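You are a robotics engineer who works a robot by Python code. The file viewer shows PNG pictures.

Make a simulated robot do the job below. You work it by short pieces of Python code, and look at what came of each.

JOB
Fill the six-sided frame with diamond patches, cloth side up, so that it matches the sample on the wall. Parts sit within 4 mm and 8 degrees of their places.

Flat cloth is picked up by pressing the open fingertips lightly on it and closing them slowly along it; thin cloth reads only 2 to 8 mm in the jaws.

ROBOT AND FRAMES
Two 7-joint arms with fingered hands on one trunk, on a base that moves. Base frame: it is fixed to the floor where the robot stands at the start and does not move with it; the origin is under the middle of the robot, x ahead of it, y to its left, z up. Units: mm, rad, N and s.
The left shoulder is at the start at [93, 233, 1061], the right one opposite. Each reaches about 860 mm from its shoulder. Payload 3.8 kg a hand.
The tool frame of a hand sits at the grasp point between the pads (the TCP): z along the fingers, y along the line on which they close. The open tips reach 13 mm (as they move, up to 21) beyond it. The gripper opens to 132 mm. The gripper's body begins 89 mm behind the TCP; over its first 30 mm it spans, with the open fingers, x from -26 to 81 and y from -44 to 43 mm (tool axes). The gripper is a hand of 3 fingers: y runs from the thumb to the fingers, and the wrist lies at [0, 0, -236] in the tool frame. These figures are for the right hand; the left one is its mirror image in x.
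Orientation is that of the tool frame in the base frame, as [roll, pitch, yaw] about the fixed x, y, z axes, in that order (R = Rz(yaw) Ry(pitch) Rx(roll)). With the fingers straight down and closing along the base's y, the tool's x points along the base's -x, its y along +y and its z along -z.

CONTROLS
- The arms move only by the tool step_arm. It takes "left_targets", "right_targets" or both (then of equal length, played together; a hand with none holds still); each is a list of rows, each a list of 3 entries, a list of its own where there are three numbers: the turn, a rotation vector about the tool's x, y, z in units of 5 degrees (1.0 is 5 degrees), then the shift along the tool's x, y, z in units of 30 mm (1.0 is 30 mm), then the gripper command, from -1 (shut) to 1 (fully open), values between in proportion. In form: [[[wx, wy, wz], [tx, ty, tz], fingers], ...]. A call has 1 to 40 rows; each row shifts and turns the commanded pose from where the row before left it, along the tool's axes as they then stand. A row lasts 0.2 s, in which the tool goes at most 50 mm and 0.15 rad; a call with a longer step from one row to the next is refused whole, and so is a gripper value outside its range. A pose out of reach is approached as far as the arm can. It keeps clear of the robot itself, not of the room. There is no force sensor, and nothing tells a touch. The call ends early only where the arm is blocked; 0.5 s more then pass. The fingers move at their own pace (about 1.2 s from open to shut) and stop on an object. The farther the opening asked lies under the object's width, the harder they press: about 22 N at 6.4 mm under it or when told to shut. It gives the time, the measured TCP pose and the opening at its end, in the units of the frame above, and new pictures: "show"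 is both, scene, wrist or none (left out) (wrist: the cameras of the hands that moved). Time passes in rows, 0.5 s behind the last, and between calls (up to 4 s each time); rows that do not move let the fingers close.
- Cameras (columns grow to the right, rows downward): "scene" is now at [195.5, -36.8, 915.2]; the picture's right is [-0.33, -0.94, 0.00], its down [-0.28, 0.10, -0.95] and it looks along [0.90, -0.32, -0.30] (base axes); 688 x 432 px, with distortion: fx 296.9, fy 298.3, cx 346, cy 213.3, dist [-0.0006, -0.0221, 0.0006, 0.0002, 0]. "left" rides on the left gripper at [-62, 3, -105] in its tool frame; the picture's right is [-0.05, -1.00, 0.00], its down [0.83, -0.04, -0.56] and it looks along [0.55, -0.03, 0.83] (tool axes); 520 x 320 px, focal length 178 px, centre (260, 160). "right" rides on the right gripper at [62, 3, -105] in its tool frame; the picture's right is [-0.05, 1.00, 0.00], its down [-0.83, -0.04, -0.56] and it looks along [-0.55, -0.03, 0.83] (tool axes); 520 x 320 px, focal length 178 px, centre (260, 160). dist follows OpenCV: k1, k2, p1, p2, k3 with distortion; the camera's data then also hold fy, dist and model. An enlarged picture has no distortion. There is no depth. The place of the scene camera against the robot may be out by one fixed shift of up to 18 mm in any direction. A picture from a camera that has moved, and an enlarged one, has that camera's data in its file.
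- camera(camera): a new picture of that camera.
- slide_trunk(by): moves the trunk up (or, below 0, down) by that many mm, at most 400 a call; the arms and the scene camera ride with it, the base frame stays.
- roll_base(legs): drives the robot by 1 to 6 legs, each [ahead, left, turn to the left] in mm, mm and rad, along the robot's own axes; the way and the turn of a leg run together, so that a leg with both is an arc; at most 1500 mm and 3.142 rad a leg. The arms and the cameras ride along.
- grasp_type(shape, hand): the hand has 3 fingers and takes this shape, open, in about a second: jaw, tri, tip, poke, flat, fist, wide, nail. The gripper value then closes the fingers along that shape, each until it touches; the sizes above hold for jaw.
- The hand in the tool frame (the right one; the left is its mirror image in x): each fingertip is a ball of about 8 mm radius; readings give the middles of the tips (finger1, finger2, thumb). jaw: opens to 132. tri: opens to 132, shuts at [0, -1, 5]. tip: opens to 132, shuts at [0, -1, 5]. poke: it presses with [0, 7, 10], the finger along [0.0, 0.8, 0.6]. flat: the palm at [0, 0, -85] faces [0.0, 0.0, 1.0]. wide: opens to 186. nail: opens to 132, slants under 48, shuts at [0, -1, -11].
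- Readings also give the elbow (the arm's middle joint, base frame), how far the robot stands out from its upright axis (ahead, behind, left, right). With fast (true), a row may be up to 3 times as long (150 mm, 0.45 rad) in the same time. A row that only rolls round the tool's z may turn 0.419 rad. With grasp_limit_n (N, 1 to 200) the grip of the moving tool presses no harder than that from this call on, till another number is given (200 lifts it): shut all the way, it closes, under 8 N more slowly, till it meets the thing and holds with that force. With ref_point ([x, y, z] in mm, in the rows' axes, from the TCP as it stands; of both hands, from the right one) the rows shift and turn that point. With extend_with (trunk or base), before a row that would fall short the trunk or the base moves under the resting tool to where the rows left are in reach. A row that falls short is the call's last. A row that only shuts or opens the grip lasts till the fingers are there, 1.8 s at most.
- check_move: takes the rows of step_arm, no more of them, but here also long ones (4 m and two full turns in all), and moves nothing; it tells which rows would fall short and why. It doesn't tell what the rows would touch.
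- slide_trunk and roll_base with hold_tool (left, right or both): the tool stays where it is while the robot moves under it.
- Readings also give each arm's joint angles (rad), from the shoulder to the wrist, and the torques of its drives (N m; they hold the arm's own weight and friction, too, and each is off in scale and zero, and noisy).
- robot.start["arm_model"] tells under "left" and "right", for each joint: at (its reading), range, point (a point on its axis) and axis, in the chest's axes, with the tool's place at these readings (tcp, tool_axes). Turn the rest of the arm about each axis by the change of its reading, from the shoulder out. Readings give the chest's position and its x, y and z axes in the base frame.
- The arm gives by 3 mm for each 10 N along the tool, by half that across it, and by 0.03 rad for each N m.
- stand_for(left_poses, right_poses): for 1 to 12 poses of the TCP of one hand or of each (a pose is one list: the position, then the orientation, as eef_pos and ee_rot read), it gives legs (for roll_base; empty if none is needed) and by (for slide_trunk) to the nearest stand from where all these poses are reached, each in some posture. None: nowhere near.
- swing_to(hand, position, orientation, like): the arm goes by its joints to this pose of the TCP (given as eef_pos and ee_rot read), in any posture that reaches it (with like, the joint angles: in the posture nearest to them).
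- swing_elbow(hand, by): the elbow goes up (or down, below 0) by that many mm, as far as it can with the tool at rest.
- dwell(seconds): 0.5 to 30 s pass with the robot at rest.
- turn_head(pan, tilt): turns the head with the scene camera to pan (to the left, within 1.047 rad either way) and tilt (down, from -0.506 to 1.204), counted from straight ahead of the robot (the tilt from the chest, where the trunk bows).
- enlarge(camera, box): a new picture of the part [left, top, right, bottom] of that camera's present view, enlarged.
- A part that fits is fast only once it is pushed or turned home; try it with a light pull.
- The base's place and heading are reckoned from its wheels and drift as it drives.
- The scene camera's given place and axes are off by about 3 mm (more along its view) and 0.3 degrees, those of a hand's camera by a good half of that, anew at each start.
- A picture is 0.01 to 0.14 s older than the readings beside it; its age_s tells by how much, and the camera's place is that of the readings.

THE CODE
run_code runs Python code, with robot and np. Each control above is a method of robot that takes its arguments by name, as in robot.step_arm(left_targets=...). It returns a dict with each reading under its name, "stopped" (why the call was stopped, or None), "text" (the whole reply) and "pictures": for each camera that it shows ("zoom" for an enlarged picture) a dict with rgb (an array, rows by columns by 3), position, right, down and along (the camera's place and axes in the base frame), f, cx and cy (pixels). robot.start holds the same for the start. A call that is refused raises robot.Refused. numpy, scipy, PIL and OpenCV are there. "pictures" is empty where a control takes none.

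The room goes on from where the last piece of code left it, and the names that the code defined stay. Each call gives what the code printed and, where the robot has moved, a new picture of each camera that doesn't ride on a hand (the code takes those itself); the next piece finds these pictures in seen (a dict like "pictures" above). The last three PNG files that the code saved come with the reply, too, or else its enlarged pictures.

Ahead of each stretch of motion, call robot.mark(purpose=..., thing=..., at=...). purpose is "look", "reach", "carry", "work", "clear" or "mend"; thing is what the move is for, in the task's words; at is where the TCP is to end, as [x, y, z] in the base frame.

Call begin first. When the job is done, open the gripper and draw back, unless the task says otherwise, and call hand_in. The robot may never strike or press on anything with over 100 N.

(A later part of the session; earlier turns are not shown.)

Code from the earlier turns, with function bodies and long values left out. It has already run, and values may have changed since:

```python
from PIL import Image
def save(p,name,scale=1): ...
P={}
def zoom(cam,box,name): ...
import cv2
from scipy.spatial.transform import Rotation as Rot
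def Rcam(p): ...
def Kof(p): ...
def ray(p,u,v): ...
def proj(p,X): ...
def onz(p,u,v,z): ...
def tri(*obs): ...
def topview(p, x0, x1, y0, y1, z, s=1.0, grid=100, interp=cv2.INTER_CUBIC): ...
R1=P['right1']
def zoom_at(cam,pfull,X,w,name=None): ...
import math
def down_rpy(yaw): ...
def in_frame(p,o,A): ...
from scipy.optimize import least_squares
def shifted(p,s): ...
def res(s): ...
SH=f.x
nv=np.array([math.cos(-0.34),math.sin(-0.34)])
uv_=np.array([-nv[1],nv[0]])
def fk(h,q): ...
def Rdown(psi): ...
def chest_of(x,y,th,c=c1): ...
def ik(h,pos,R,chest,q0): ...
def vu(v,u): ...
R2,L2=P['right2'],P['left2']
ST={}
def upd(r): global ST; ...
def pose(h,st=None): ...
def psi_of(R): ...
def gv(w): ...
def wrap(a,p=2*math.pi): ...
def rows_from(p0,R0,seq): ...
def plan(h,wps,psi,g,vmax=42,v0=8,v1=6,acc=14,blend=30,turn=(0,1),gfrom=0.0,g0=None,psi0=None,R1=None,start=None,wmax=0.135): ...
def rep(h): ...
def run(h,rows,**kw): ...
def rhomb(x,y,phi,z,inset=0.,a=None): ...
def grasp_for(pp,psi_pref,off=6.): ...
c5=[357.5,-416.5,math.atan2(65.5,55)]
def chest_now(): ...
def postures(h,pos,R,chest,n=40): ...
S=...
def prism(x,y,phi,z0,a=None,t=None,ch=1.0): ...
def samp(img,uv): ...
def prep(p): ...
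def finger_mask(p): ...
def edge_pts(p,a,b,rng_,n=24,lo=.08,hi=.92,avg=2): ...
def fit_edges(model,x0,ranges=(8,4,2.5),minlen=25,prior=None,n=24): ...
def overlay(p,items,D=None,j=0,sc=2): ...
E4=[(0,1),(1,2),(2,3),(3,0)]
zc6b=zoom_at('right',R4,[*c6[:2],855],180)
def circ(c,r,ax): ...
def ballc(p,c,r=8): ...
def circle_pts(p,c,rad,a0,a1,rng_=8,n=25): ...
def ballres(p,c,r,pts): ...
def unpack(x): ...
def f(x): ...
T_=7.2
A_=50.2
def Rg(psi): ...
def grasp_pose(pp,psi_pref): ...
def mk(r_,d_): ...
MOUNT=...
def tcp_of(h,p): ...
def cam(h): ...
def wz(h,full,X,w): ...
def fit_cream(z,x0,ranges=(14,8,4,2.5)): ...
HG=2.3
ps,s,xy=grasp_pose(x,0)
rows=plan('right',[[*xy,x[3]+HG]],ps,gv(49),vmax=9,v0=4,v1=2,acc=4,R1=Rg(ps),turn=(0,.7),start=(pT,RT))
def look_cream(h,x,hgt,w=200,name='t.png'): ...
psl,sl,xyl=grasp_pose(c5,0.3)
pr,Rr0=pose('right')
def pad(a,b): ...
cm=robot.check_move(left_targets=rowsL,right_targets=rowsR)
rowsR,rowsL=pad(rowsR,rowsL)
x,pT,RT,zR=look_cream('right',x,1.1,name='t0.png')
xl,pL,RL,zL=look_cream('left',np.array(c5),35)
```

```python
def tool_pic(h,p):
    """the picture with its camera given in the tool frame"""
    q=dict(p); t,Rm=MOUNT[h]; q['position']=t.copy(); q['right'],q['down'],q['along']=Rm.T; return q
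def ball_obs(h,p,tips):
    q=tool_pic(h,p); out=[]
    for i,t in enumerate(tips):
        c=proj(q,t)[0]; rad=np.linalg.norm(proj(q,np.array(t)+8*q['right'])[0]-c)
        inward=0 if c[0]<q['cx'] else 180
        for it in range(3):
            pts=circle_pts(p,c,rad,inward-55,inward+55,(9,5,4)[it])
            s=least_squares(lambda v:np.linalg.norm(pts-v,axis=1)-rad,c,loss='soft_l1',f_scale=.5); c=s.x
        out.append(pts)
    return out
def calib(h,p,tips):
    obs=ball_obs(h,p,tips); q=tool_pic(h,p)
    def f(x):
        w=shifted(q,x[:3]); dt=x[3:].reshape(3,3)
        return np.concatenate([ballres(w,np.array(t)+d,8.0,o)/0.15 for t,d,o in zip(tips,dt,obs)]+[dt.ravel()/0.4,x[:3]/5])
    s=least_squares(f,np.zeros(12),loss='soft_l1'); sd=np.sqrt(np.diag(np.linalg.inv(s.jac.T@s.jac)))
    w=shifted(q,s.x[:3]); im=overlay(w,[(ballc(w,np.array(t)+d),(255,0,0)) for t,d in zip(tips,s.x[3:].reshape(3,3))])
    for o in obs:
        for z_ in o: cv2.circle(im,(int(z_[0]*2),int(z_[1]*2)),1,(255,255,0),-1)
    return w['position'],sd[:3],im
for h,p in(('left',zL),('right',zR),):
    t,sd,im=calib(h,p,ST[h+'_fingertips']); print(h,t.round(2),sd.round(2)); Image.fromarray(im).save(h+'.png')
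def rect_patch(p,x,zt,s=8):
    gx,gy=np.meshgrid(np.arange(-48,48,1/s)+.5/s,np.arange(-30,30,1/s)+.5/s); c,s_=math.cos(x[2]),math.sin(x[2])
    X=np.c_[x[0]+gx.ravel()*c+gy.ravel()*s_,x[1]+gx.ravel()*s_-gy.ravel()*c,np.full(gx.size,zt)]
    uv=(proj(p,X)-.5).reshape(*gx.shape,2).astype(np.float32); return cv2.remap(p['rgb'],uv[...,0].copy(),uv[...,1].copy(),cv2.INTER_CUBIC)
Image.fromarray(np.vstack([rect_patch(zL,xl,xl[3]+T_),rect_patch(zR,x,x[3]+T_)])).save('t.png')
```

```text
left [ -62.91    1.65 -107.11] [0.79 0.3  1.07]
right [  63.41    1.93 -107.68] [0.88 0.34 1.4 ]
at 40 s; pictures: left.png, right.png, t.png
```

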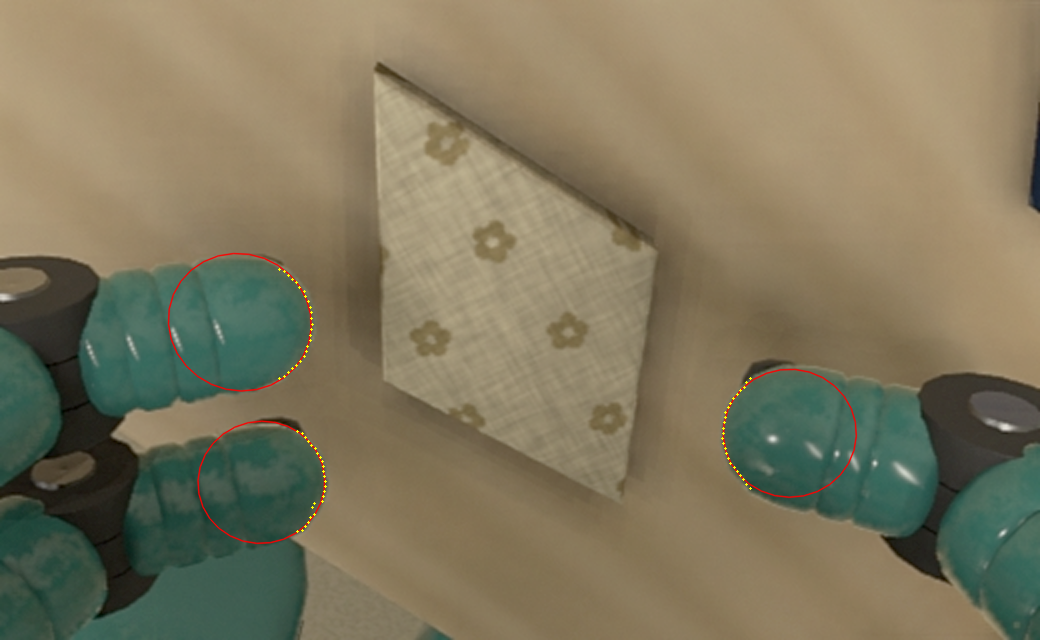

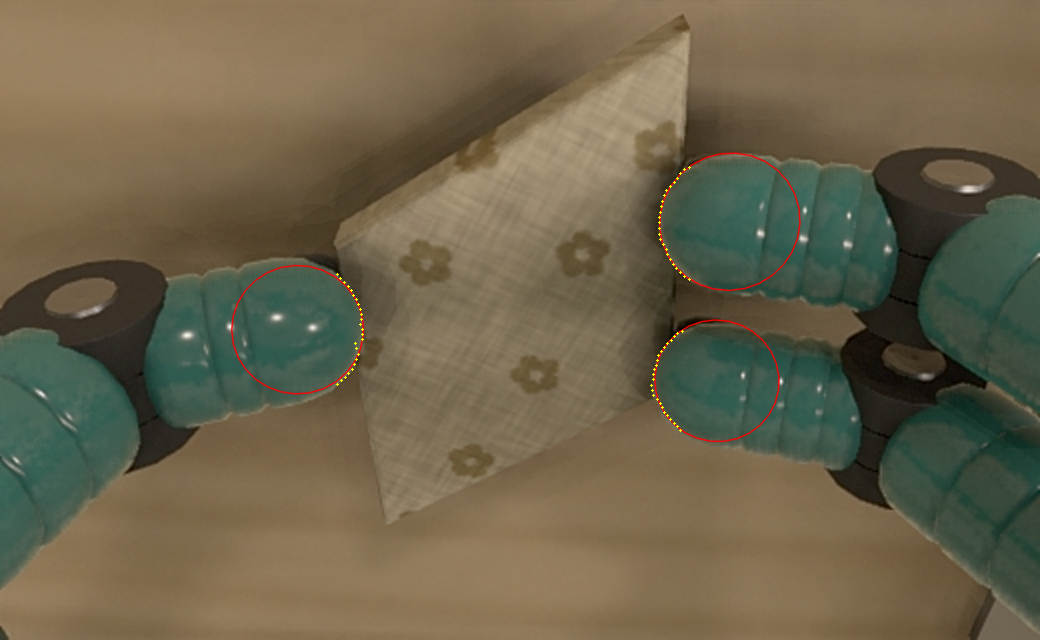

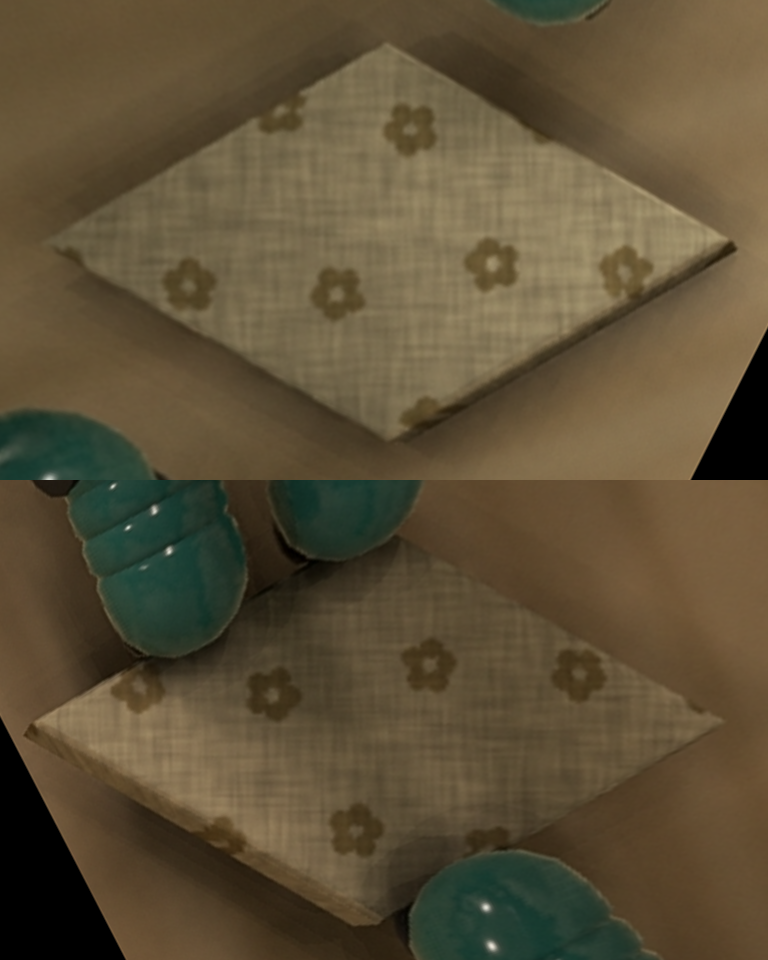

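```python
MOUNT['left']=(np.array([-62.9,1.9,-108.0]),MOUNT['left'][1])
pL,RL=tcp_of('left',zL); print('height',pL[2]-xl[3])
psl,sl,xyl=grasp_pose(xl,0.3)
robot.mark(purpose='reach',thing='near cream diamond patch',at=[*xyl,853])
run('left',plan('left',[[*xyl,xl[3]+2.1]],psl,gv(49),vmax=11,v0=5,v1=2,acc=4,R1=Rg(psl),turn=(0,.7),start=(pL,RL)))
xl,pL,RL,zL0=look_cream('left',xl,2.1,name='t0.png')
if abs(pL[2]-xl[3]-2.1)<1.2:
    run('left',[[[0,0,0],[0,0,0],-1]],grasp_limit_n=5)
    xl,pL,RL,zL=look_cream('left',xl,1.5)
```

```text
height 34.51789000543283
left t 41.2 [ 363.  -414.3  851.9] psi 19.51 tilt [-1.47 -0.76] w 49.6 tips [[-12.4, 32.2, -9.6], [11.7, 32.1, -9.6], [-0.1, -34.2, -10.7]] q [1.497, 0.71, -1.529, 1.96, -1.756, 1.283, 0.347] elbow [330.9, -124.2, 1171.1] chest [-14.5, -464.3, 1185.4]
[ 356.19 -416.06    0.86  847.15] res 0.27 height 1.62 in tool [ 5.72 -0.16  1.61] 29.88
left t 42.4 [ 363.  -414.2  852.2] psi 19.51 tilt [-1.47 -0.76] w 35.6 tips [[-11.4, 24.3, -10.5], [12.5, 25.0, -10.5], [0.7, -28.3, -11.4]] q [1.497, 0.712, -1.529, 1.962, -1.754, 1.283, 0.349] elbow [330.9, -124.2, 1171.1] chest [-14.4, -464.4, 1185.4]
[ 356.7  -416.99    0.86  847.93] res 0.24 height 1.13 in tool [ 5.58 -1.33  1.16] 29.65
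at 42 s; pictures: scene, t0.png, t.png
```

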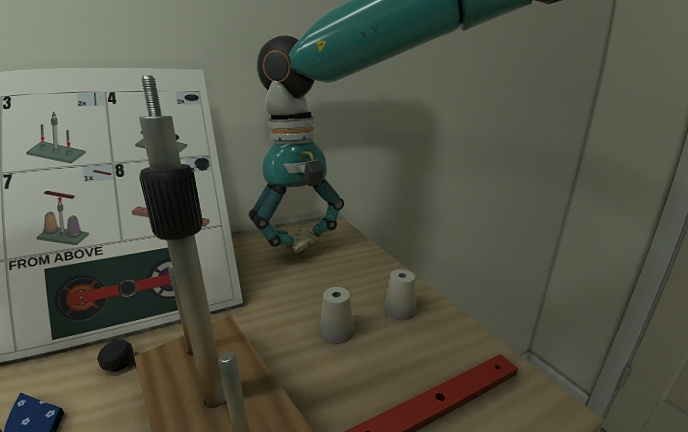

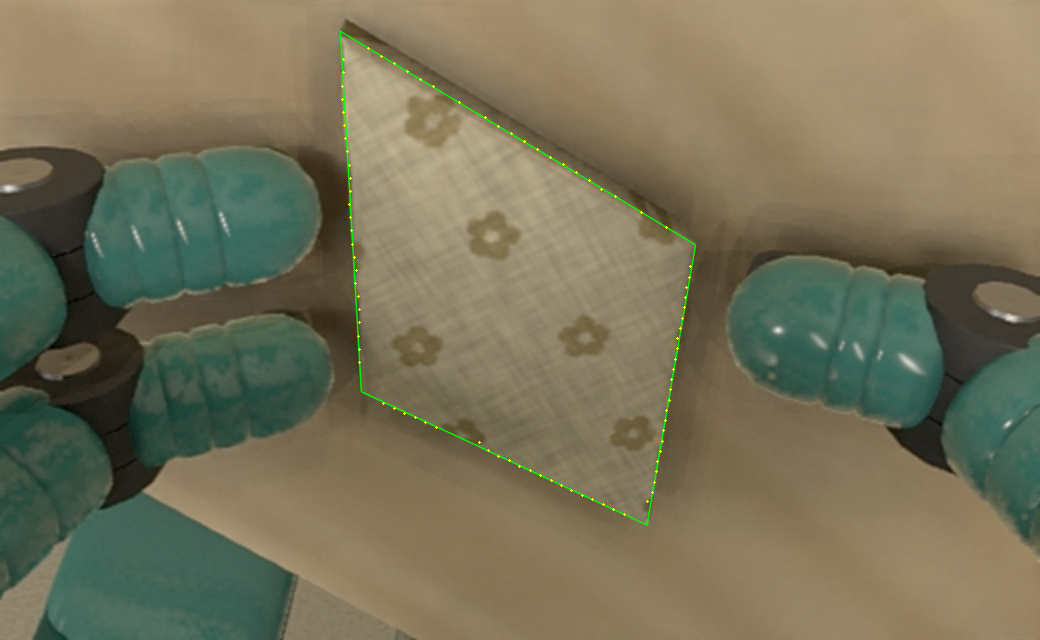

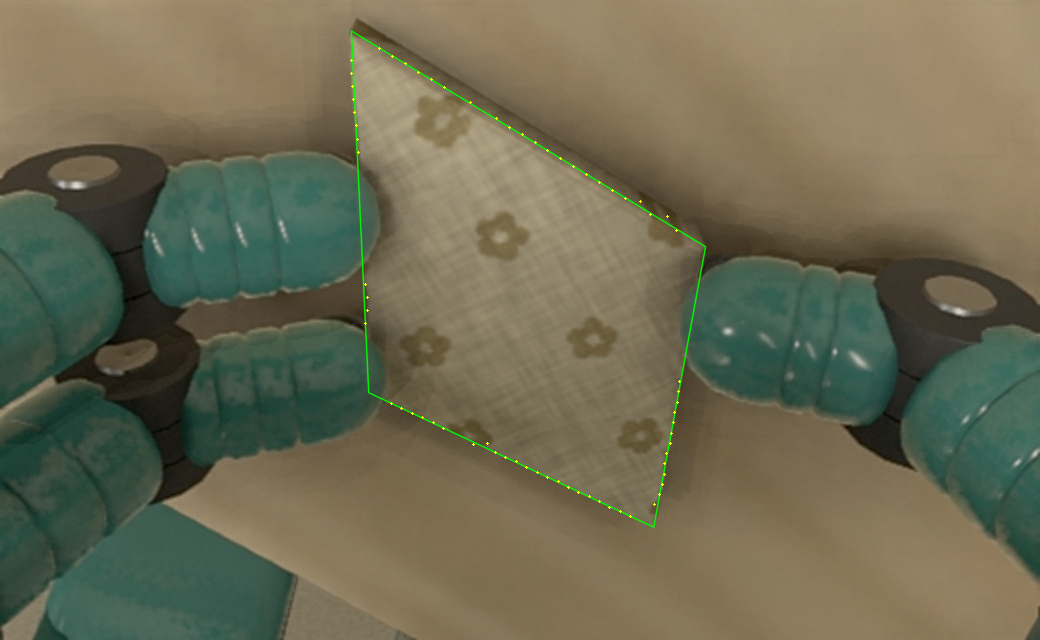

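```python
robot.mark(purpose='carry',thing='two cream diamond patches',at=[403,-295,1000])
pr,Rr0=pose('right'); pl,Rl0=pose('left')
rowsR=plan('right',[pr+[0,0,110],[440,-735,1135]],psi_of(Rr0),-1,vmax=34,v0=6,acc=8,blend=70,R1=Rr0)
rowsL=plan('left',[pl+[0,0,90],[405,-310,1005]],psi_of(Rl0),-1,vmax=26,v0=4,acc=5,blend=50,R1=Rl0)
rowsR,rowsL=pad(rowsR,rowsL)
cm=robot.check_move(left_targets=rowsL,right_targets=rowsR); print(cm['text'][:200])
if 'fall short' not in cm['text']:
    upd(robot.step_arm(left_targets=rowsL,right_targets=rowsR)); rep('left'); rep('right')
    FL=cam('left'); FR=cam('right'); save(FL,'left.png',2); save(FR,'right.png',2)
for n,p,a in [('R1',R1,(100,27.5)),('R1',R1,(350,108)),('R1',R1,(455,151)),('L1',P['left1'],(378/2,0)),('L1',P['left1'],(520,342/2)),('L2',L2,(0,14)),('L2',L2,(250,116)),('R2',R2,(520,233/2)),('R2',R2,(240,0))]:
    X=onz(p,*a,850); print(n,X.round(),'v,u',(X[:2]@nv).round(),(X[:2]@uv_).round())
```

```text
every row is in reach
left fingertips at the last pose, as now bent (base frame): [[409.0, -283.0, 1015.0], [386.0, -291.0, 1015.0], [415.0, -337.0, 1018.0]]
right fingertips at the last pose, as now 
left t 46.0 [ 405.8 -310.  1004.3] psi 19.51 tilt [-1.47 -0.76] w 35.5 tips [[-11.4, 24.3, -10.5], [12.5, 25.0, -10.5], [0.7, -28.3, -11.4]] q [1.653, 1.103, -1.335, 1.998, -1.407, 1.464, 0.009] elbow [279.3, -34.1, 1258.1] chest [-14.5, -464.4, 1185.5]
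right t 46.0 [ 441.1 -734.2 1134.7] psi -16.02 tilt [-1.47  0.6 ] w 34.4 tips [[11.5, 26.1, -10.6], [-11.5, 26.5, -9.6], [-0.3, -27.3, -11.8]] q [1.911, 1.319, -1.41, 1.726, -1.187, 1.71, 2.681] elbow [222.8, -927.2, 1327.6] chest [-14.5, -464.4, 1185.5]
R1 [ 209. -578.  850.] v,u 390.0 -475.0
R1 [443.  83. 850.] v,u 390.0 226.0
R1 [618. 492. 850.] v,u 419.0 670.0
L1 [543. 277. 850.] v,u 419.0 442.0
L1 [ 163. -758.  850.] v,u 407.0 -661.0
L2 [503. 208. 850.] v,u 404.0 364.0
L2 [ 313. -314.  850.] v,u 399.0 -192.0
R2 [502. 165. 850.] v,u 418.0 323.0
R2 [ 182. -693.  850.] v,u 403.0 -592.0
at 46 s; pictures: scene, left.png, right.png
```

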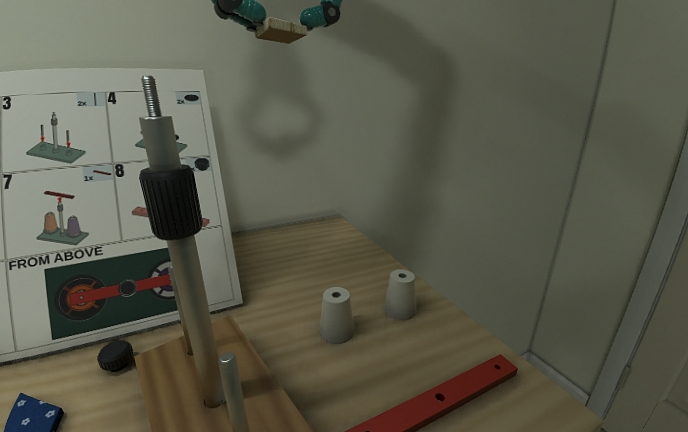

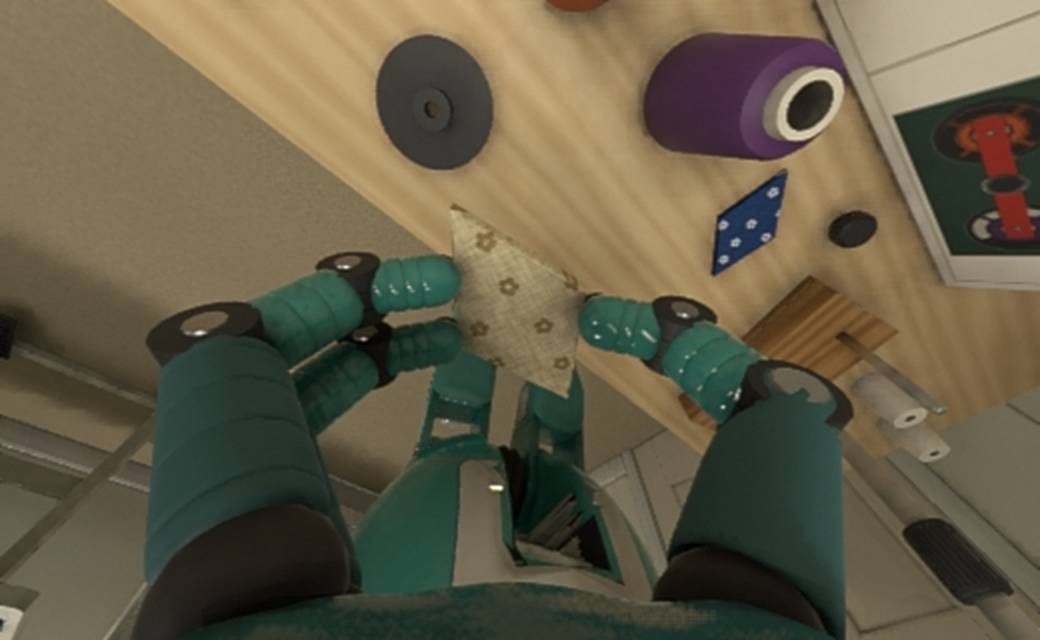

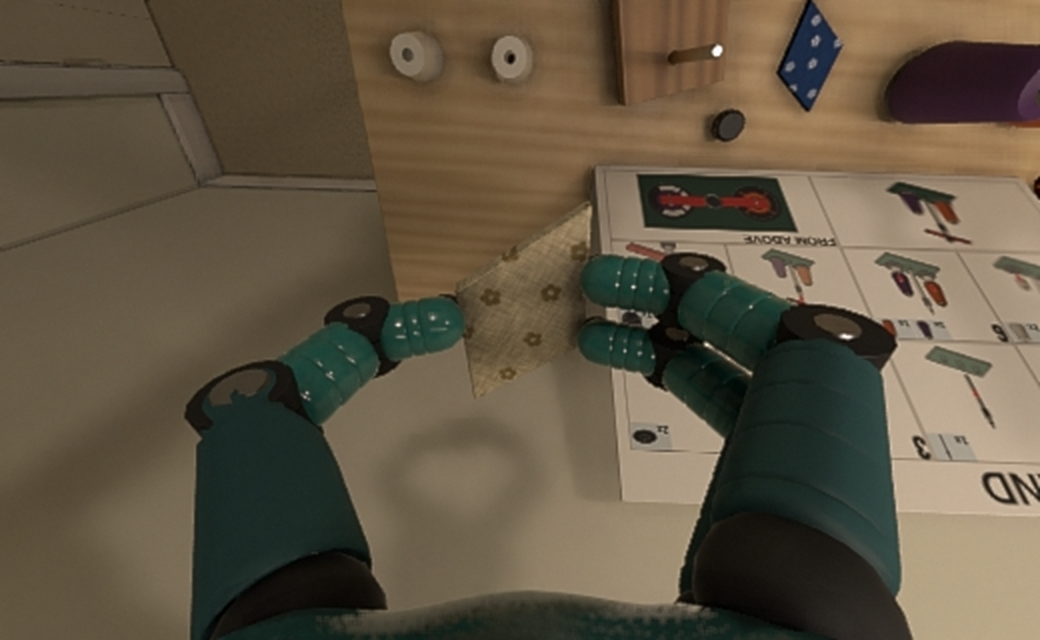

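```python
d2r=math.radians
PT={'c3':[878,20,d2r(49)],'c2':[757,28,d2r(-12)],'k3':[823,-142,d2r(48)],'c4':[693,-181,d2r(-21)],'r2':[632,-52,d2r(-24)],'r3':[628,-234,d2r(-12)],'k2':[475,-137,d2r(-26)],'c1':[532,-13,d2r(-34)],'r1':[546,82,d2r(74)],'k1':[578,178,d2r(-17)]}
FR0=[895,259,d2r(19.5)]
def slots(fr,a=50.6):
    out={}
    for k in range(6):
        al=fr[2]+k*math.pi/3; out['O%d'%k]=[fr[0]+1.5*a*math.cos(al),fr[1]+1.5*a*math.sin(al),wrap(al+math.pi/2,math.pi)]
        al-=math.pi/6; out['I%d'%k]=[fr[0]+.8660254*a*math.cos(al),fr[1]+.8660254*a*math.sin(al),wrap(al,math.pi)]
    return out
SL=slots(FR0)
cNow=([-14.5-0.5,0.5,1185.4],ST['chest axes'])
torso=np.array([[124,62],[124,-62],[101,93],[101,-93],[60,145],[60,-145],[-27,182],[-27,-182],[135,0]])
import time; t0=time.time()
for th in(-0.2,-0.1,0,0.1):
    Rz=Rot.from_euler('z',th).as_matrix()[:2,:2]; sup=((torso@Rz.T)@nv).max()
    for v,u in [(400-sup-45,500),(400-sup-45,560),(400-sup-45,610),(400-sup-75,560)]:
        b=vu(v,u); ch=chest_of(b[0],b[1],th); s=''
        for n in ['k1','r1','r3','k3','O0','O5']:
            p=PT.get(n) or SL[n]; ps_,s_,xy_=grasp_pose(p,0.5)
            q,e,pts=ik('right',[*xy_,860],Rdown(ps_),ch,np.array([1.4,1.15,-1.5,1.5,-1.4,1.25,1.5])); s+=' %s:%.0f(%.2f)'%(n,e,q[3])
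        for n in ['O2','O1']:
            ps_,s_,xy_=grasp_pose(SL[n],0.35)
            q,e,pts=ik('left',[*xy_,865],Rdown(ps_),ch,np.array([1.5,.75,-1.5,1.2,-1.6,1.3,0.])); s+=' L%s:%.0f(%.2f)'%(n,e,q[3])
        cr=(vu(291,724)-b)@Rz
        print('th %.1f v %.0f u %d'%(th,v,u),s,'corner in robot',cr.round())
print(time.time()-t0)
```

```text
th -0.2 v 221 u 500  k1:2(2.51) r1:2(2.51) r3:0(1.52) k3:0(0.98) O0:11(0.19) O5:0(0.40) LO2:0(1.37) LO1:0(1.14) corner in robot [100. 212.]
th -0.2 v 221 u 560  k1:9(2.51) r1:0(2.51) r3:0(1.32) k3:0(0.84) O0:0(0.59) O5:0(0.76) LO2:0(1.24) LO1:0(1.02) corner in robot [ 92. 153.]
th -0.2 v 221 u 610  k1:10(2.51) r1:0(2.47) r3:0(1.09) k3:0(0.64) O0:0(0.84) O5:0(0.91) LO2:0(1.08) LO1:0(0.86) corner in robot [ 85. 103.]
th -0.2 v 191 u 560  k1:0(2.49) r1:0(2.44) r3:0(1.17) k3:0(0.43) O0:9(0.19) O5:2(0.19) LO2:0(1.05) LO1:0(0.76) corner in robot [122. 148.]
th -0.1 v 220 u 500  k1:15(2.51) r1:18(2.51) r3:0(1.59) k3:0(1.13) O0:0(0.44) O5:0(0.76) LO2:0(1.23) LO1:0(0.96) corner in robot [122. 201.]
th -0.1 v 220 u 560  k1:22(2.51) r1:10(2.51) r3:0(1.39) k3:0(1.00) O0:0(0.85) O5:0(0.98) LO2:0(1.09) LO1:0(0.82) corner in robot [108. 142.]
th -0.1 v 220 u 610  k1:22(2.51) r1:0(2.51) r3:0(1.17) k3:0(0.84) O0:0(1.03) O5:0(1.09) LO2:0(0.92) LO1:0(0.60) corner in robot [96. 94.]
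th -0.1 v 190 u 560  k1:4(2.51) r1:0(2.50) r3:0(1.25) k3:0(0.73) O0:0(0.50) O5:0(0.69) LO2:0(0.86) LO1:0(0.35) corner in robot [137. 135.]
th 0.0 v 217 u 500  k1:27(2.51) r1:29(2.51) r3:0(1.64) k3:0(1.24) O0:0(0.77) O5:0(0.97) LO2:0(1.08) LO1:0(0.72) corner in robot [144. 187.]
th 0.0 v 217 u 560  k1:35(2.51) r1:19(2.51) r3:0(1.43) k3:0(1.12) O0:0(1.04) O5:0(1.14) LO2:0(0.92) LO1:0(0.50) corner in robot [124. 130.]
th 0.0 v 217 u 610  k1:33(2.51) r1:3(2.51) r3:0(1.22) k3:0(0.97) O0:0(1.19) O5:0(1.23) LO2:0(0.70) LO1:6(0.19) corner in robot [107.  83.]
th 0.0 v 187 u 560  k1:17(2.51) r1:2(2.51) r3:0(1.31) k3:0(0.90) O0:0(0.80) O5:0(0.92) LO2:0(0.60) LO1:14(0.19) corner in robot [152. 120.]
th 0.1 v 216 u 500  k1:40(2.51) r1:40(2.51) r3:0(1.68) k3:0(1.35) O0:0(0.99) O5:0(1.14) LO2:0(0.91) LO1:0(0.25) corner in robot [163. 171.]
th 0.1 v 216 u 560  k1:47(2.51) r1:27(2.51) r3:0(1.46) k3:0(1.22) O0:0(1.20) O5:0(1.28) LO2:0(0.72) LO1:8(0.19) corner in robot [137. 117.]
th 0.1 v 216 u 610  k1:43(2.51) r1:10(2.51) r3:0(1.25) k3:0(1.08) O0:0(1.33) O5:0(1.36) LO2:0(0.36) LO1:18(0.19) corner in robot [116.  71.]
th 0.1 v 186 u 560  k1:29(2.51) r1:11(2.51) r3:0(1.35) k3:0(1.03) O0:0(1.01) O5:0(1.10) LO2:4(0.19) LO1:27(0.19) corner in robot [164. 104.]
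26.963404178619385
at 46 s; pictures: none, as the robot has not moved
```

```python
b=vu(207,515); print(b); ch=chest_of(b[0],b[1],0.008); s=''
for n in ['c1','k2','O0','O5','k3']:
    p=PT.get(n) or SL[n]; ps_,s_,xy_=grasp_pose(p,0.5)
    q,e,pts=ik('right',[*xy_,855],Rdown(ps_),ch,np.array([1.4,1.15,-1.5,1.5,-1.4,1.25,1.5])); s+=' %s:%.0f(%.2f)'%(n,e,q[3])
print(s)
bx,by,bh=ST['robot x, y, heading']; d=Rot.from_euler('z',-bh).as_matrix()[:2,:2]@(b-[bx,by]); print(d,bh)
robot.mark(purpose='carry',thing='two cream diamond patches to the six-sided frame',at=[767,573,1005])
upd(robot.turn_head(pan=-0.4,tilt=0.62))
r=upd(robot.roll_base(legs=[[float(d[0]),float(d[1]),0]])); print(r['text'])
```

```text
[366.89606822 416.48682467]
 c1:0(2.49) k2:0(2.18) O0:0(0.77) O5:0(0.95) k3:0(1.16)
[371.04983964 880.24662536] 0.008
STOPPED stopped in leg 1: the robot was blocked (the scanner: something stands in the base's way); the commanded pose is now the measured one
time_s: 59.5
left_eef_pos: [772.2, 578.1, 1005.3]
left_ee_rot: [-3.113, 0.004, -2.791]
left_grip_width: 35.5
left_shape: nail
left_fingertips: [[-11.4, 24.3, -10.5], [12.5, 25.0, -10.5], [0.7, -28.3, -11.4]]
left_joint angles: [1.653, 1.103, -1.335, 1.998, -1.407, 1.464, 0.009]
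left_joint torques: [14.73, 4.55, 8.04, -0.52, -0.06, 0.05, -0.11]
left_elbow: [641.1, 855.4, 1261.5]
right_eef_pos: [812.6, 155.2, 1135.1]
right_ee_rot: [-3.114, -0.002, 2.872]
right_grip_width: 34.9
right_shape: nail
right_fingertips: [[12.2, 24.5, -10.7], [-12.4, 24.6, -10.8], [-0.3, -27.3, -11.8]]
right_joint angles: [1.909, 1.319, -1.41, 1.726, -1.189, 1.71, 2.679]
right_joint torques: [18.4, 2.06, 3.96, -1.57, -0.13, 0.05, 0.02]
right_elbow: [598.7, -40.2, 1326.6]
trunk travel left (down, up): [-483.0, -1.0]
robot x, y, heading: [372.7, 420.5, 0.018]
stands out: [491.0, 280.0, 498.0, 536.0]
chest position: [353.3, 418.8, 1184.0]
chest axes: [[0.9932, 0.0135, -0.1158], [-0.0136, 0.9999, 0.0], [0.1158, 0.0016, 0.9933]]
head pan, tilt: [-0.4, 0.621]
stopped in leg 1: the robot was blocked (the scanner: something stands in the base's way); the commanded pose is now the measured one
at 60 s; pictures: scene
```

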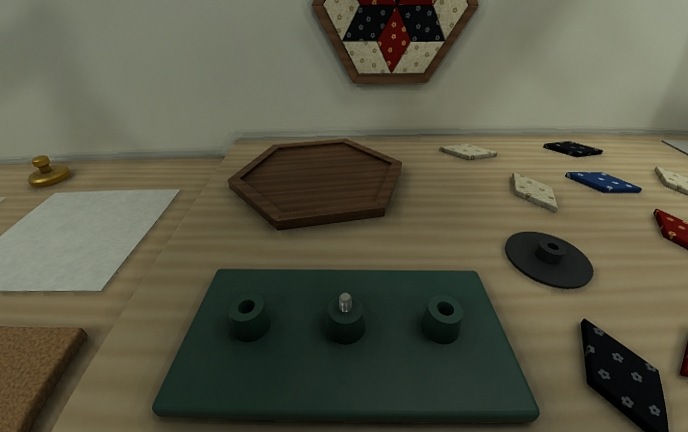

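```python
SH2=SH+np.array([-0.75,2.5,5.4])*0.6
def scene(): return shifted(robot.camera(camera='scene')['pictures']['scene'],SH2)
def sz(S,X,w): return shifted(zoom_at('scene',S,X,w),SH2)
S=scene(); zF=shifted(robot.enlarge(camera='scene',box=[220,125,412,245])['pictures']['zoom'],SH2)
Image.fromarray(overlay(zF,[])).save('z1.png')
FR=cam('right'); FL=cam('left'); save(FR,'right.png',2); save(FL,'left.png',2)
```

```text
at 60 s; pictures: z1.png, right.png, left.png
```

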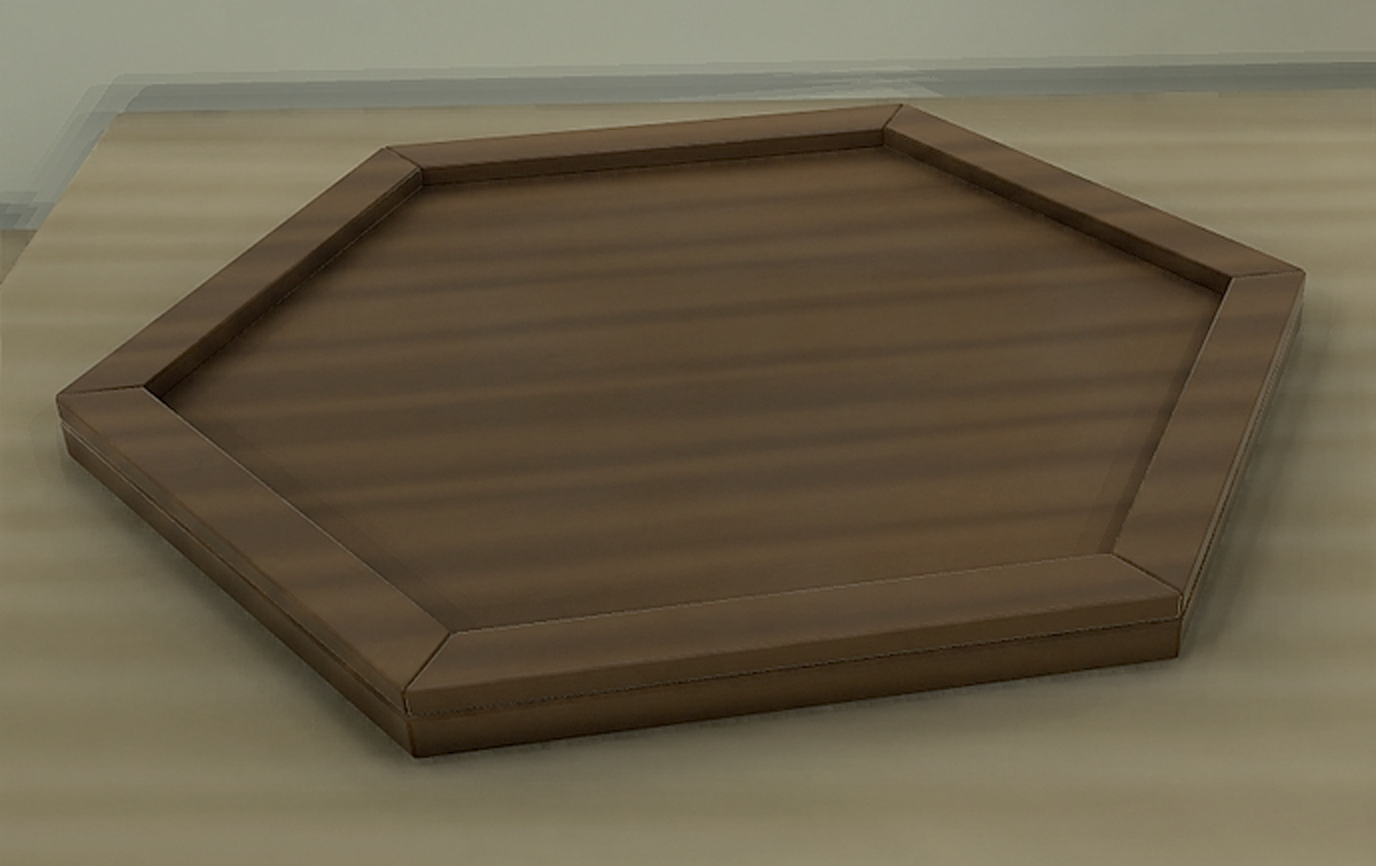

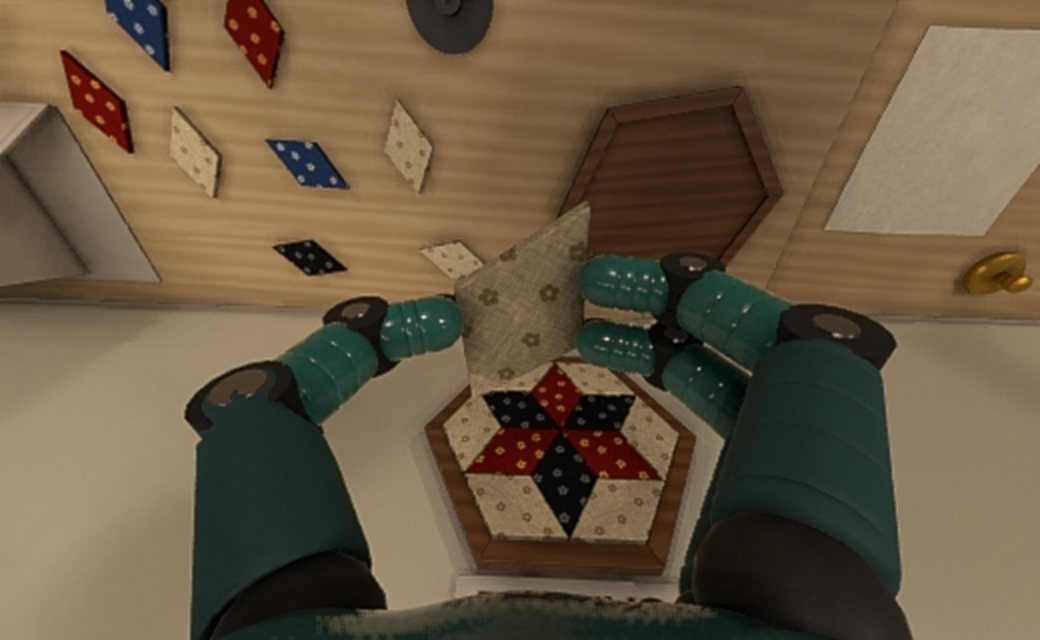

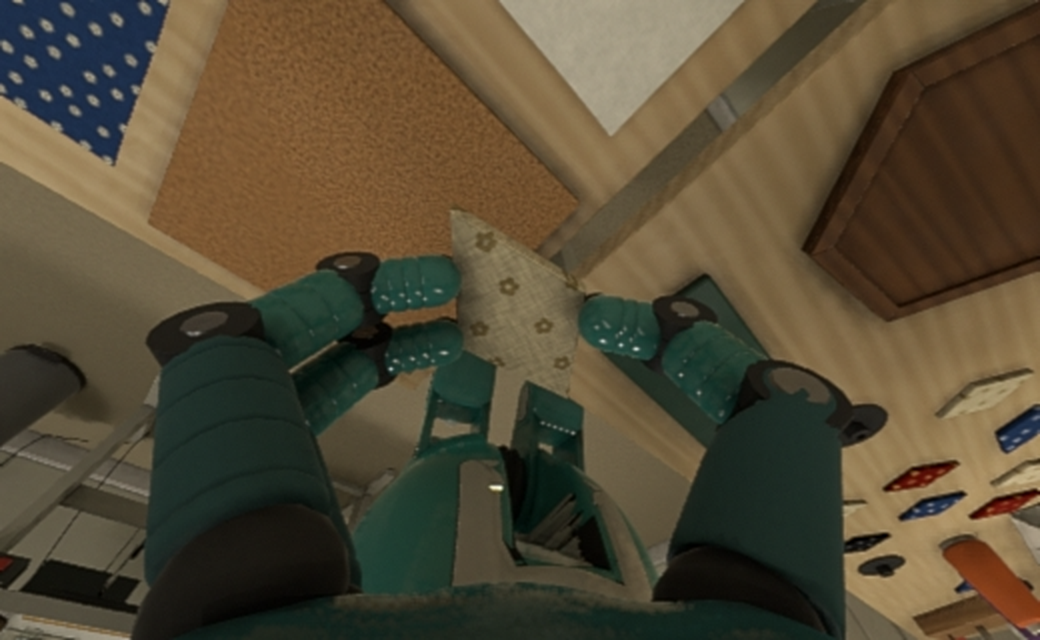

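```python
def hexa(x,y,th,R,z): return np.array([[x+R*math.cos(th+k*math.pi/3),y+R*math.sin(th+k*math.pi/3),z] for k in range(6)])
ot=np.array([(387,147),(57,395),(403,692),(1181,597),(1305,272),(902,104)])/2
it_=np.array([(421,171),(144,386),(452,632),(1114,555),(1229,278),(884,129)])/2
fl={0:(423,185),5:(884,146)}; seam={2:(410,716),3:(1180,617)}; bot={2:(415,757),3:(1177,657)}
def f(x):
    p=shifted(zF,x[7:10]); o=[(proj(p,hexa(*x[:3],x[3],850+x[5]))-ot).ravel(),(proj(p,hexa(*x[:3],x[4],850+x[5]))-it_).ravel()]
    for dct,R,z in((fl,x[4],x[6]),(seam,x[3],x[6]),(bot,x[3],0)):
        for k,q in dct.items(): o.append(proj(p,hexa(*x[:3],R,850+z))[k]-np.array(q)/2)
    o.append(x[7:10]/[.01,.01,2]); return np.concatenate(o)
s_=least_squares(f,[895,259,.34,115,101,13,8,0,0,0]); print(s_.x.round(2),np.abs(s_.fun).max()); fx=s_.x
# template
TS=6
def rect(p,c,R,s=TS,hx=46,hy=28):
    gx,gy=np.meshgrid(np.arange(-hx,hx,1/s)+.5/s,np.arange(-hy,hy,1/s)+.5/s)
    X=np.asarray(c)+gx.ravel()[:,None]*R[:,0]-gy.ravel()[:,None]*R[:,1]
    uv=(proj(p,X)-.5).reshape(*gx.shape,2).astype(np.float32); m1,m2=uv[...,0].copy(),uv[...,1].copy()
    im=cv2.remap(p['rgb'],m1,m2,cv2.INTER_CUBIC); ok=cv2.remap((~finger_mask(p)).astype(np.uint8),m1,m2,cv2.INTER_NEAREST)>0
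    return im,ok
def Rz(a): return Rot.from_euler('z',a).as_matrix()
x0,D,e=fit_cream(zL0,[356.19,-416.06,0.864,847.15],(4,2.5)); print(x0,e)
TPL,_=rect(zL0,[x0[0],x0[1],x0[3]+T_],Rz(x0[2]))
ims=[TPL]
ZP={}
for n in['c2','r2','k3','r3']:
    ZP[n]=zoom_at('right',FR,[*PT[n][:2],857],110)
    ims.append(topview(ZP[n],PT[n][0]-56,PT[n][0]+56,PT[n][1]-46,PT[n][1]+46,856,3,20))
Image.fromarray(np.hstack(ims[1:])).save('t.png'); Image.fromarray(TPL).resize((1104,672)).save('t2.png')
```

```text
[9.0722e+02 2.7705e+02 3.5000e-01 1.1704e+02 1.0199e+02 1.1980e+01
 7.7700e+00 0.0000e+00 0.0000e+00 0.0000e+00] 1.7365141753164153
[ 356.1877701  -416.0559052     0.86164799  847.15732525] 0.26809368399787736
at 60 s; pictures: t.png, t2.png
```

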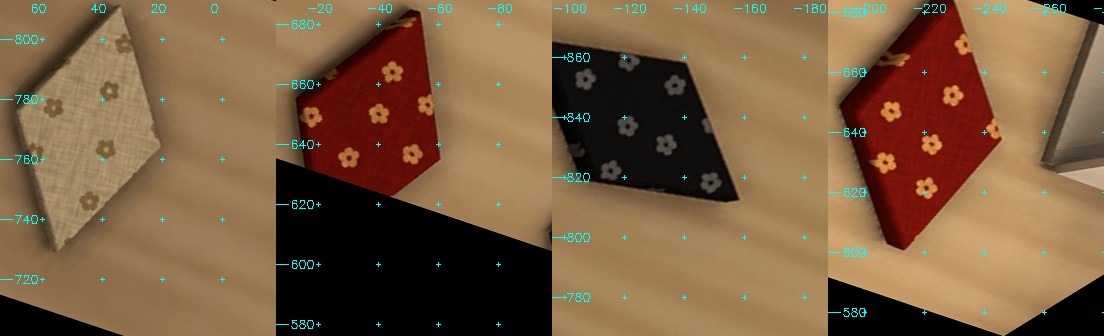

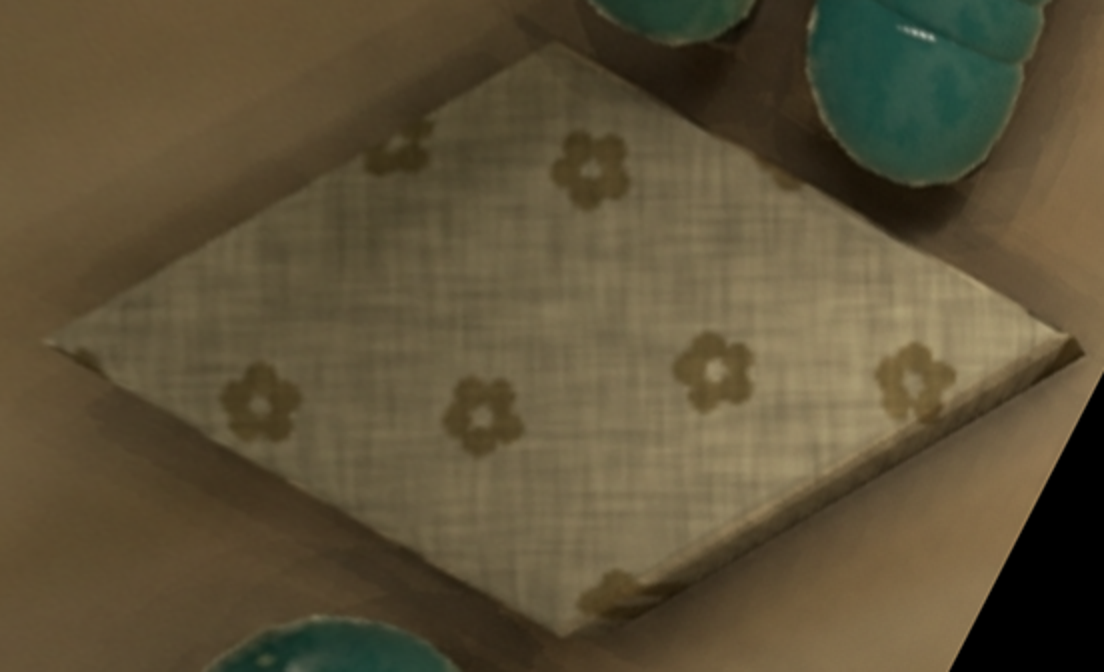

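```python
def feat(im):
    g=np.log(im.astype(np.float32)[...,:3].mean(2)+6); return cv2.GaussianBlur(g,(0,0),0.9)
GX,GY=np.meshgrid(np.arange(-46,46,1/TS)+.5/TS,-(np.arange(-28,28,1/TS)+.5/TS))
def inside(m): return (np.abs(GX)*.5+np.abs(GY)*.8660254)<A_*.4330127-m
def make_tpl(im,ok,sign):
    g=feat(im); ins=inside(1.3)&ok
    w=ins.astype(np.float32); bg=cv2.GaussianBlur(g*w,(0,0),7*TS)/np.maximum(cv2.GaussianBlur(w,(0,0),7*TS),1e-3)
    sc=cv2.GaussianBlur(sign*(g-bg)*w,(0,0),1.6*TS)-cv2.GaussianBlur(sign*(g-bg)*w,(0,0),3.5*TS)
    from scipy.ndimage import maximum_filter
    pk=np.argwhere((sc==maximum_filter(sc,7*TS))&(sc>0.45*sc.max())&inside(2.2)&ok); F=[]; r=int(4.6*TS)
    for (i,j) in pk:
        if min(i,j)<r or i+r>=g.shape[0] or j+r>=g.shape[1]: continue
        yy,xx=np.mgrid[-r:r+1,-r:r+1]; m=((xx**2+yy**2<=r*r)&ins[i-r:i+r+1,j-r:j+r+1])
        F.append(dict(i=i,j=j,xy=np.array([GX[i,j],GY[i,j]]),t=g[i-r:i+r+1,j-r:j+r+1].copy(),m=m.astype(np.float32),r=r))
    return F
def match(tp,p,c,R,search):
    im,ok=rect(p,c,R); g=feat(im); sr=int(search*TS); pad_=sr+30
    g=cv2.copyMakeBorder(g,pad_,pad_,pad_,pad_,cv2.BORDER_REPLICATE); okp=np.pad(ok,pad_); out=[]
    for F in tp:
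        i,j,r=F['i']+pad_,F['j']+pad_,F['r']
        if okp[i-r:i+r+1,j-r:j+r+1][F['m']>0].mean()<0.93: continue
        s=cv2.matchTemplate(g[i-r-sr:i+r+sr+1,j-r-sr:j+r+sr+1],F['t'],cv2.TM_CCOEFF_NORMED,mask=F['m']); s=np.nan_to_num(s,nan=-1,posinf=-1,neginf=-1); s[s>1.001]=-1
        a,b=np.unravel_index(np.argmax(s),s.shape)
        if s[a,b]<0.55 or min(a,b)==0 or max(a,b)==2*sr: continue
        da=.5*(s[a-1,b]-s[a+1,b])/(s[a-1,b]-2*s[a,b]+s[a+1,b]); db=.5*(s[a,b-1]-s[a,b+1])/(s[a,b-1]-2*s[a,b]+s[a,b+1])
        q=F['xy']+np.array([b+db-sr,-(a+da-sr)])/TS
        out.append((F['xy'],proj(p,np.asarray(c)+R[:,:2]@q)[0],s[a,b]))
    return out
def Rp(x): return Rot.from_rotvec([x[4],x[5],0]).as_matrix()@Rz(x[2])
def topc(x): return np.array([x[0],x[1],x[3]])+Rp(x)[:,2]*T_
def fit_print(tp,pics,x0,search=(4,1.5),zs=50.,ts=1e-4,flip=True):
    """x = x,y,phi,z of underside,tilt x,tilt y"""
    best=None; pics=pics if isinstance(pics,list) else [pics]
    for fl in((0,math.pi) if flip else (0,)):
        x=np.r_[x0[:4],0,0] if len(x0)<6 else np.array(x0,float); x[2]+=fl; z0=x[3]; t0=x[4:6].copy(); M=[]
        for sr in search:
            M=[(p,*m) for p in pics for m in match(tp,p,topc(x),Rp(x),sr)]
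            if len(M)<2: break
            def f(x): return np.concatenate([(proj(p,topc(x)+Rp(x)[:,:2]@a)[0]-b)/0.15 for p,a,b,s in M]+[[(x[3]-z0)/zs],(x[4:6]-t0)/ts])
            s=least_squares(f,x,loss='soft_l1',x_scale=[1,1,.02,1,.02,.02]); x=s.x
        if len(M)<2: continue
        rms=np.sqrt(np.mean(s.fun[:-3]**2))*0.15; sc=sum(m[3] for m in M)-min(rms,3)
        if best is None or sc>best[0]: best=(sc,x,len(M),rms)
    return best[1:] if best else (None,0,9)
im,ok=rect(zL0,[x0[0],x0[1],x0[3]+T_],Rz(x0[2])); TP={'c':make_tpl(im,ok,-1)}; print([F['xy'].round(1) for F in TP['c']])
print('self',fit_print(TP['c'],zL0,x0))
print('c6 hover',fit_print(TP['c'],zc6b,[523.5,-801.5,-0.81,847]))
xx=fit_print(TP['c'],ZP['c2'],[770,42,d2r(-13),849]); print('c2',xx)
for h,z_ in(('right',zR),('left',zL)):
    pT,RT=tcp_of(h,z_); x=fit_print(TP['c'],z_,[*(pT+RT@[-6 if h=='right' else 6,-1,1])[:2],psi_of(RT)+(-1 if h=='right' else 1)*math.pi/6,pT[2]-1],ts=0.03); print(h,x,RT.T@(x[0][[0,1,3]]-pT))
zfr=zoom_at('right',FR,[880,275,860],150); Image.fromarray(overlay(zfr,[(hexa(*fx[:3],117,861),(0,255,0)),(hexa(*fx[:3],102,861),(0,255,0))])).save('t.png')
```

```text
[array([-12.3,  14.6]), array([ 3.4, 13.4]), array([13.9, -2.9]), array([30.1, -3.4]), array([-23.9,  -5.8]), array([-5.6, -6.9])]
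self (array([ 3.56186087e+02, -4.16056293e+02,  8.61655384e-01,  8.47154081e+02,
       -5.77435851e-08,  2.72159645e-08]), 6, np.float64(0.0019857321201600794))
c6 hover (array([ 5.23437485e+02, -8.01088041e+02,  2.32270953e+00,  8.48268422e+02,
       -1.55413099e-06,  1.94962066e-06]), 6, np.float64(0.16899886649801363))
c2 (array([ 7.70876567e+02,  4.19423427e+01, -2.53177258e-01,  8.43544359e+02,
       -1.14197740e-08, -8.41986489e-08]), 6, np.float64(0.07748982746599463))
right (array([ 5.24063121e+02, -7.99962374e+02,  2.33211675e+00,  8.73035977e+02,
       -1.80642139e-02,  1.61346310e-02]), 4, np.float64(0.03313660111328918)) [-5.94968898 -0.59097558  1.45583034]
left (array([ 3.56764980e+02, -4.16960048e+02,  8.58565127e-01,  8.47917547e+02,
       -1.12332669e-02, -8.11253596e-03]), 6, np.float64(0.07882968477757225)) [ 5.51455542 -1.31729724  1.17316374]
at 60 s; pictures: t.png
```

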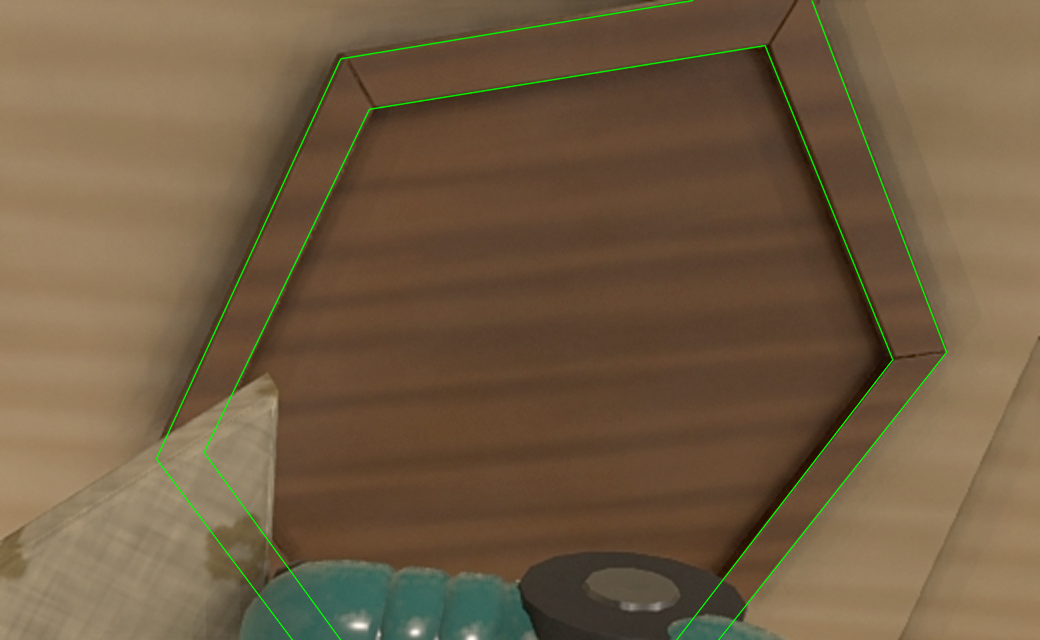

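```python
A_=49.3; T_=7.07
MOUNT['right']=(np.array([61.0,2.44,-105.7]),MOUNT['right'][1]); MOUNT['left']=(np.array([-61.7,1.85,-106.0]),MOUNT['left'][1])
x0,D,e=fit_cream(zL0,[356.19,-416.06,0.864,849.2],(6,4,2.5)); print(x0,e)
im,ok=rect(zL0,[x0[0],x0[1],x0[3]+T_],Rz(x0[2])); TP={'c':make_tpl(im,ok,-1)}
print('c2',fit_print(TP['c'],ZP['c2'],[770,42,d2r(-13),849])[0][:4],'c6',fit_print(TP['c'],zc6b,[523.5,-801.5,-0.81,850])[0][:4])
HELD={}
def held_fit(h,tp,F=None,guess=None,w=190):
    F=F or cam(h); pT,RT=tcp_of(h,F)
    t,Rr_=guess or HELD[h]; c=pT+RT@t; Rw=RT@Rr_; ph=math.atan2(Rw[1,0],Rw[0,0]); tl=Rot.from_matrix(Rw@Rz(ph).T).as_rotvec()[:2]
    z_=zoom_at(h,F,c+[0,0,6],w)
    x,n,rms=fit_print(tp,z_,[c[0],c[1],ph,c[2],*tl],ts=0.03)
    HELD[h]=(RT.T@(x[[0,1,3]]-pT),RT.T@Rp(x))
    print(' held',h,HELD[h][0].round(2),'ang %.2f'%math.degrees(wrap(x[2]-psi_of(RT),math.pi)),'world tilt',np.degrees(x[4:6]).round(2),'n',n,'rms %.2f'%rms)
    return x,z_
def nominal_held(h,s):
    pT,RT=pose(h); return np.array([-6.*s,-.8,1.2]),RT.T@Rz(psi_of(RT)-s*math.pi/6)
xr,zr=held_fit('right',TP['c'],FR,nominal_held('right',1)); xl,zl=held_fit('left',TP['c'],FL,nominal_held('left',-1))
def tcp_for(h,xp,zb,psi_pref):
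    """tool pose that puts the held patch level at xp with its underside at zb"""
    t,Rr_=HELD[h]; best=None
    for k in(0,1):
        R=Rz(xp[2]+k*math.pi)@Rr_.T; ps_=psi_pref+wrap(psi_of(R)-psi_pref)
        if best is None or abs(ps_-psi_pref)<abs(best[2]-psi_pref): best=(np.array([xp[0],xp[1],zb])-R@t,R,ps_)
    return best
FRM=np.array([907.2,277.05,0.35,850.5]); SL=slots(FRM,50.6)
p1,R1_,ps=tcp_for('left',SL['O2'],850.5+12+9,0.35); print(p1,np.degrees(ps))
rows=plan('left',[[p1[0],p1[1]+5,935],p1],ps,-1,vmax=36,v0=8,v1=4,acc=9,blend=60,R1=R1_); print(len(rows))
cm=robot.check_move(left_targets=rows); print(cm['text'][:300])
```

```text
[ 357.31412418 -415.56164478    0.86164747  849.14222379] 0.26823082298919765
c2 [ 7.70596704e+02  4.43927676e+01 -2.53162085e-01  8.50737326e+02] c6 [ 522.26022797 -800.69034231    2.32270164  850.77707564]
 held right [-6.05 -0.29  1.7 ] ang -30.00 world tilt [-1.52  0.36] n 5 rms 0.18
 held left [ 5.45 -1.3   1.37] ang 29.67 world tilt [-0.78 -0.59] n 5 rms 0.06
[853.66643056 328.91048942 872.84589453] 20.380997809879265
13
every row is in reach
left fingertips at the last pose, as now bent (base frame): [[857.0, 357.0, 885.0], [834.0, 348.0, 885.0], [864.0, 303.0, 887.0]]
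at 60 s; pictures: scene, 127_zoom.png, 128_zoom.png
```

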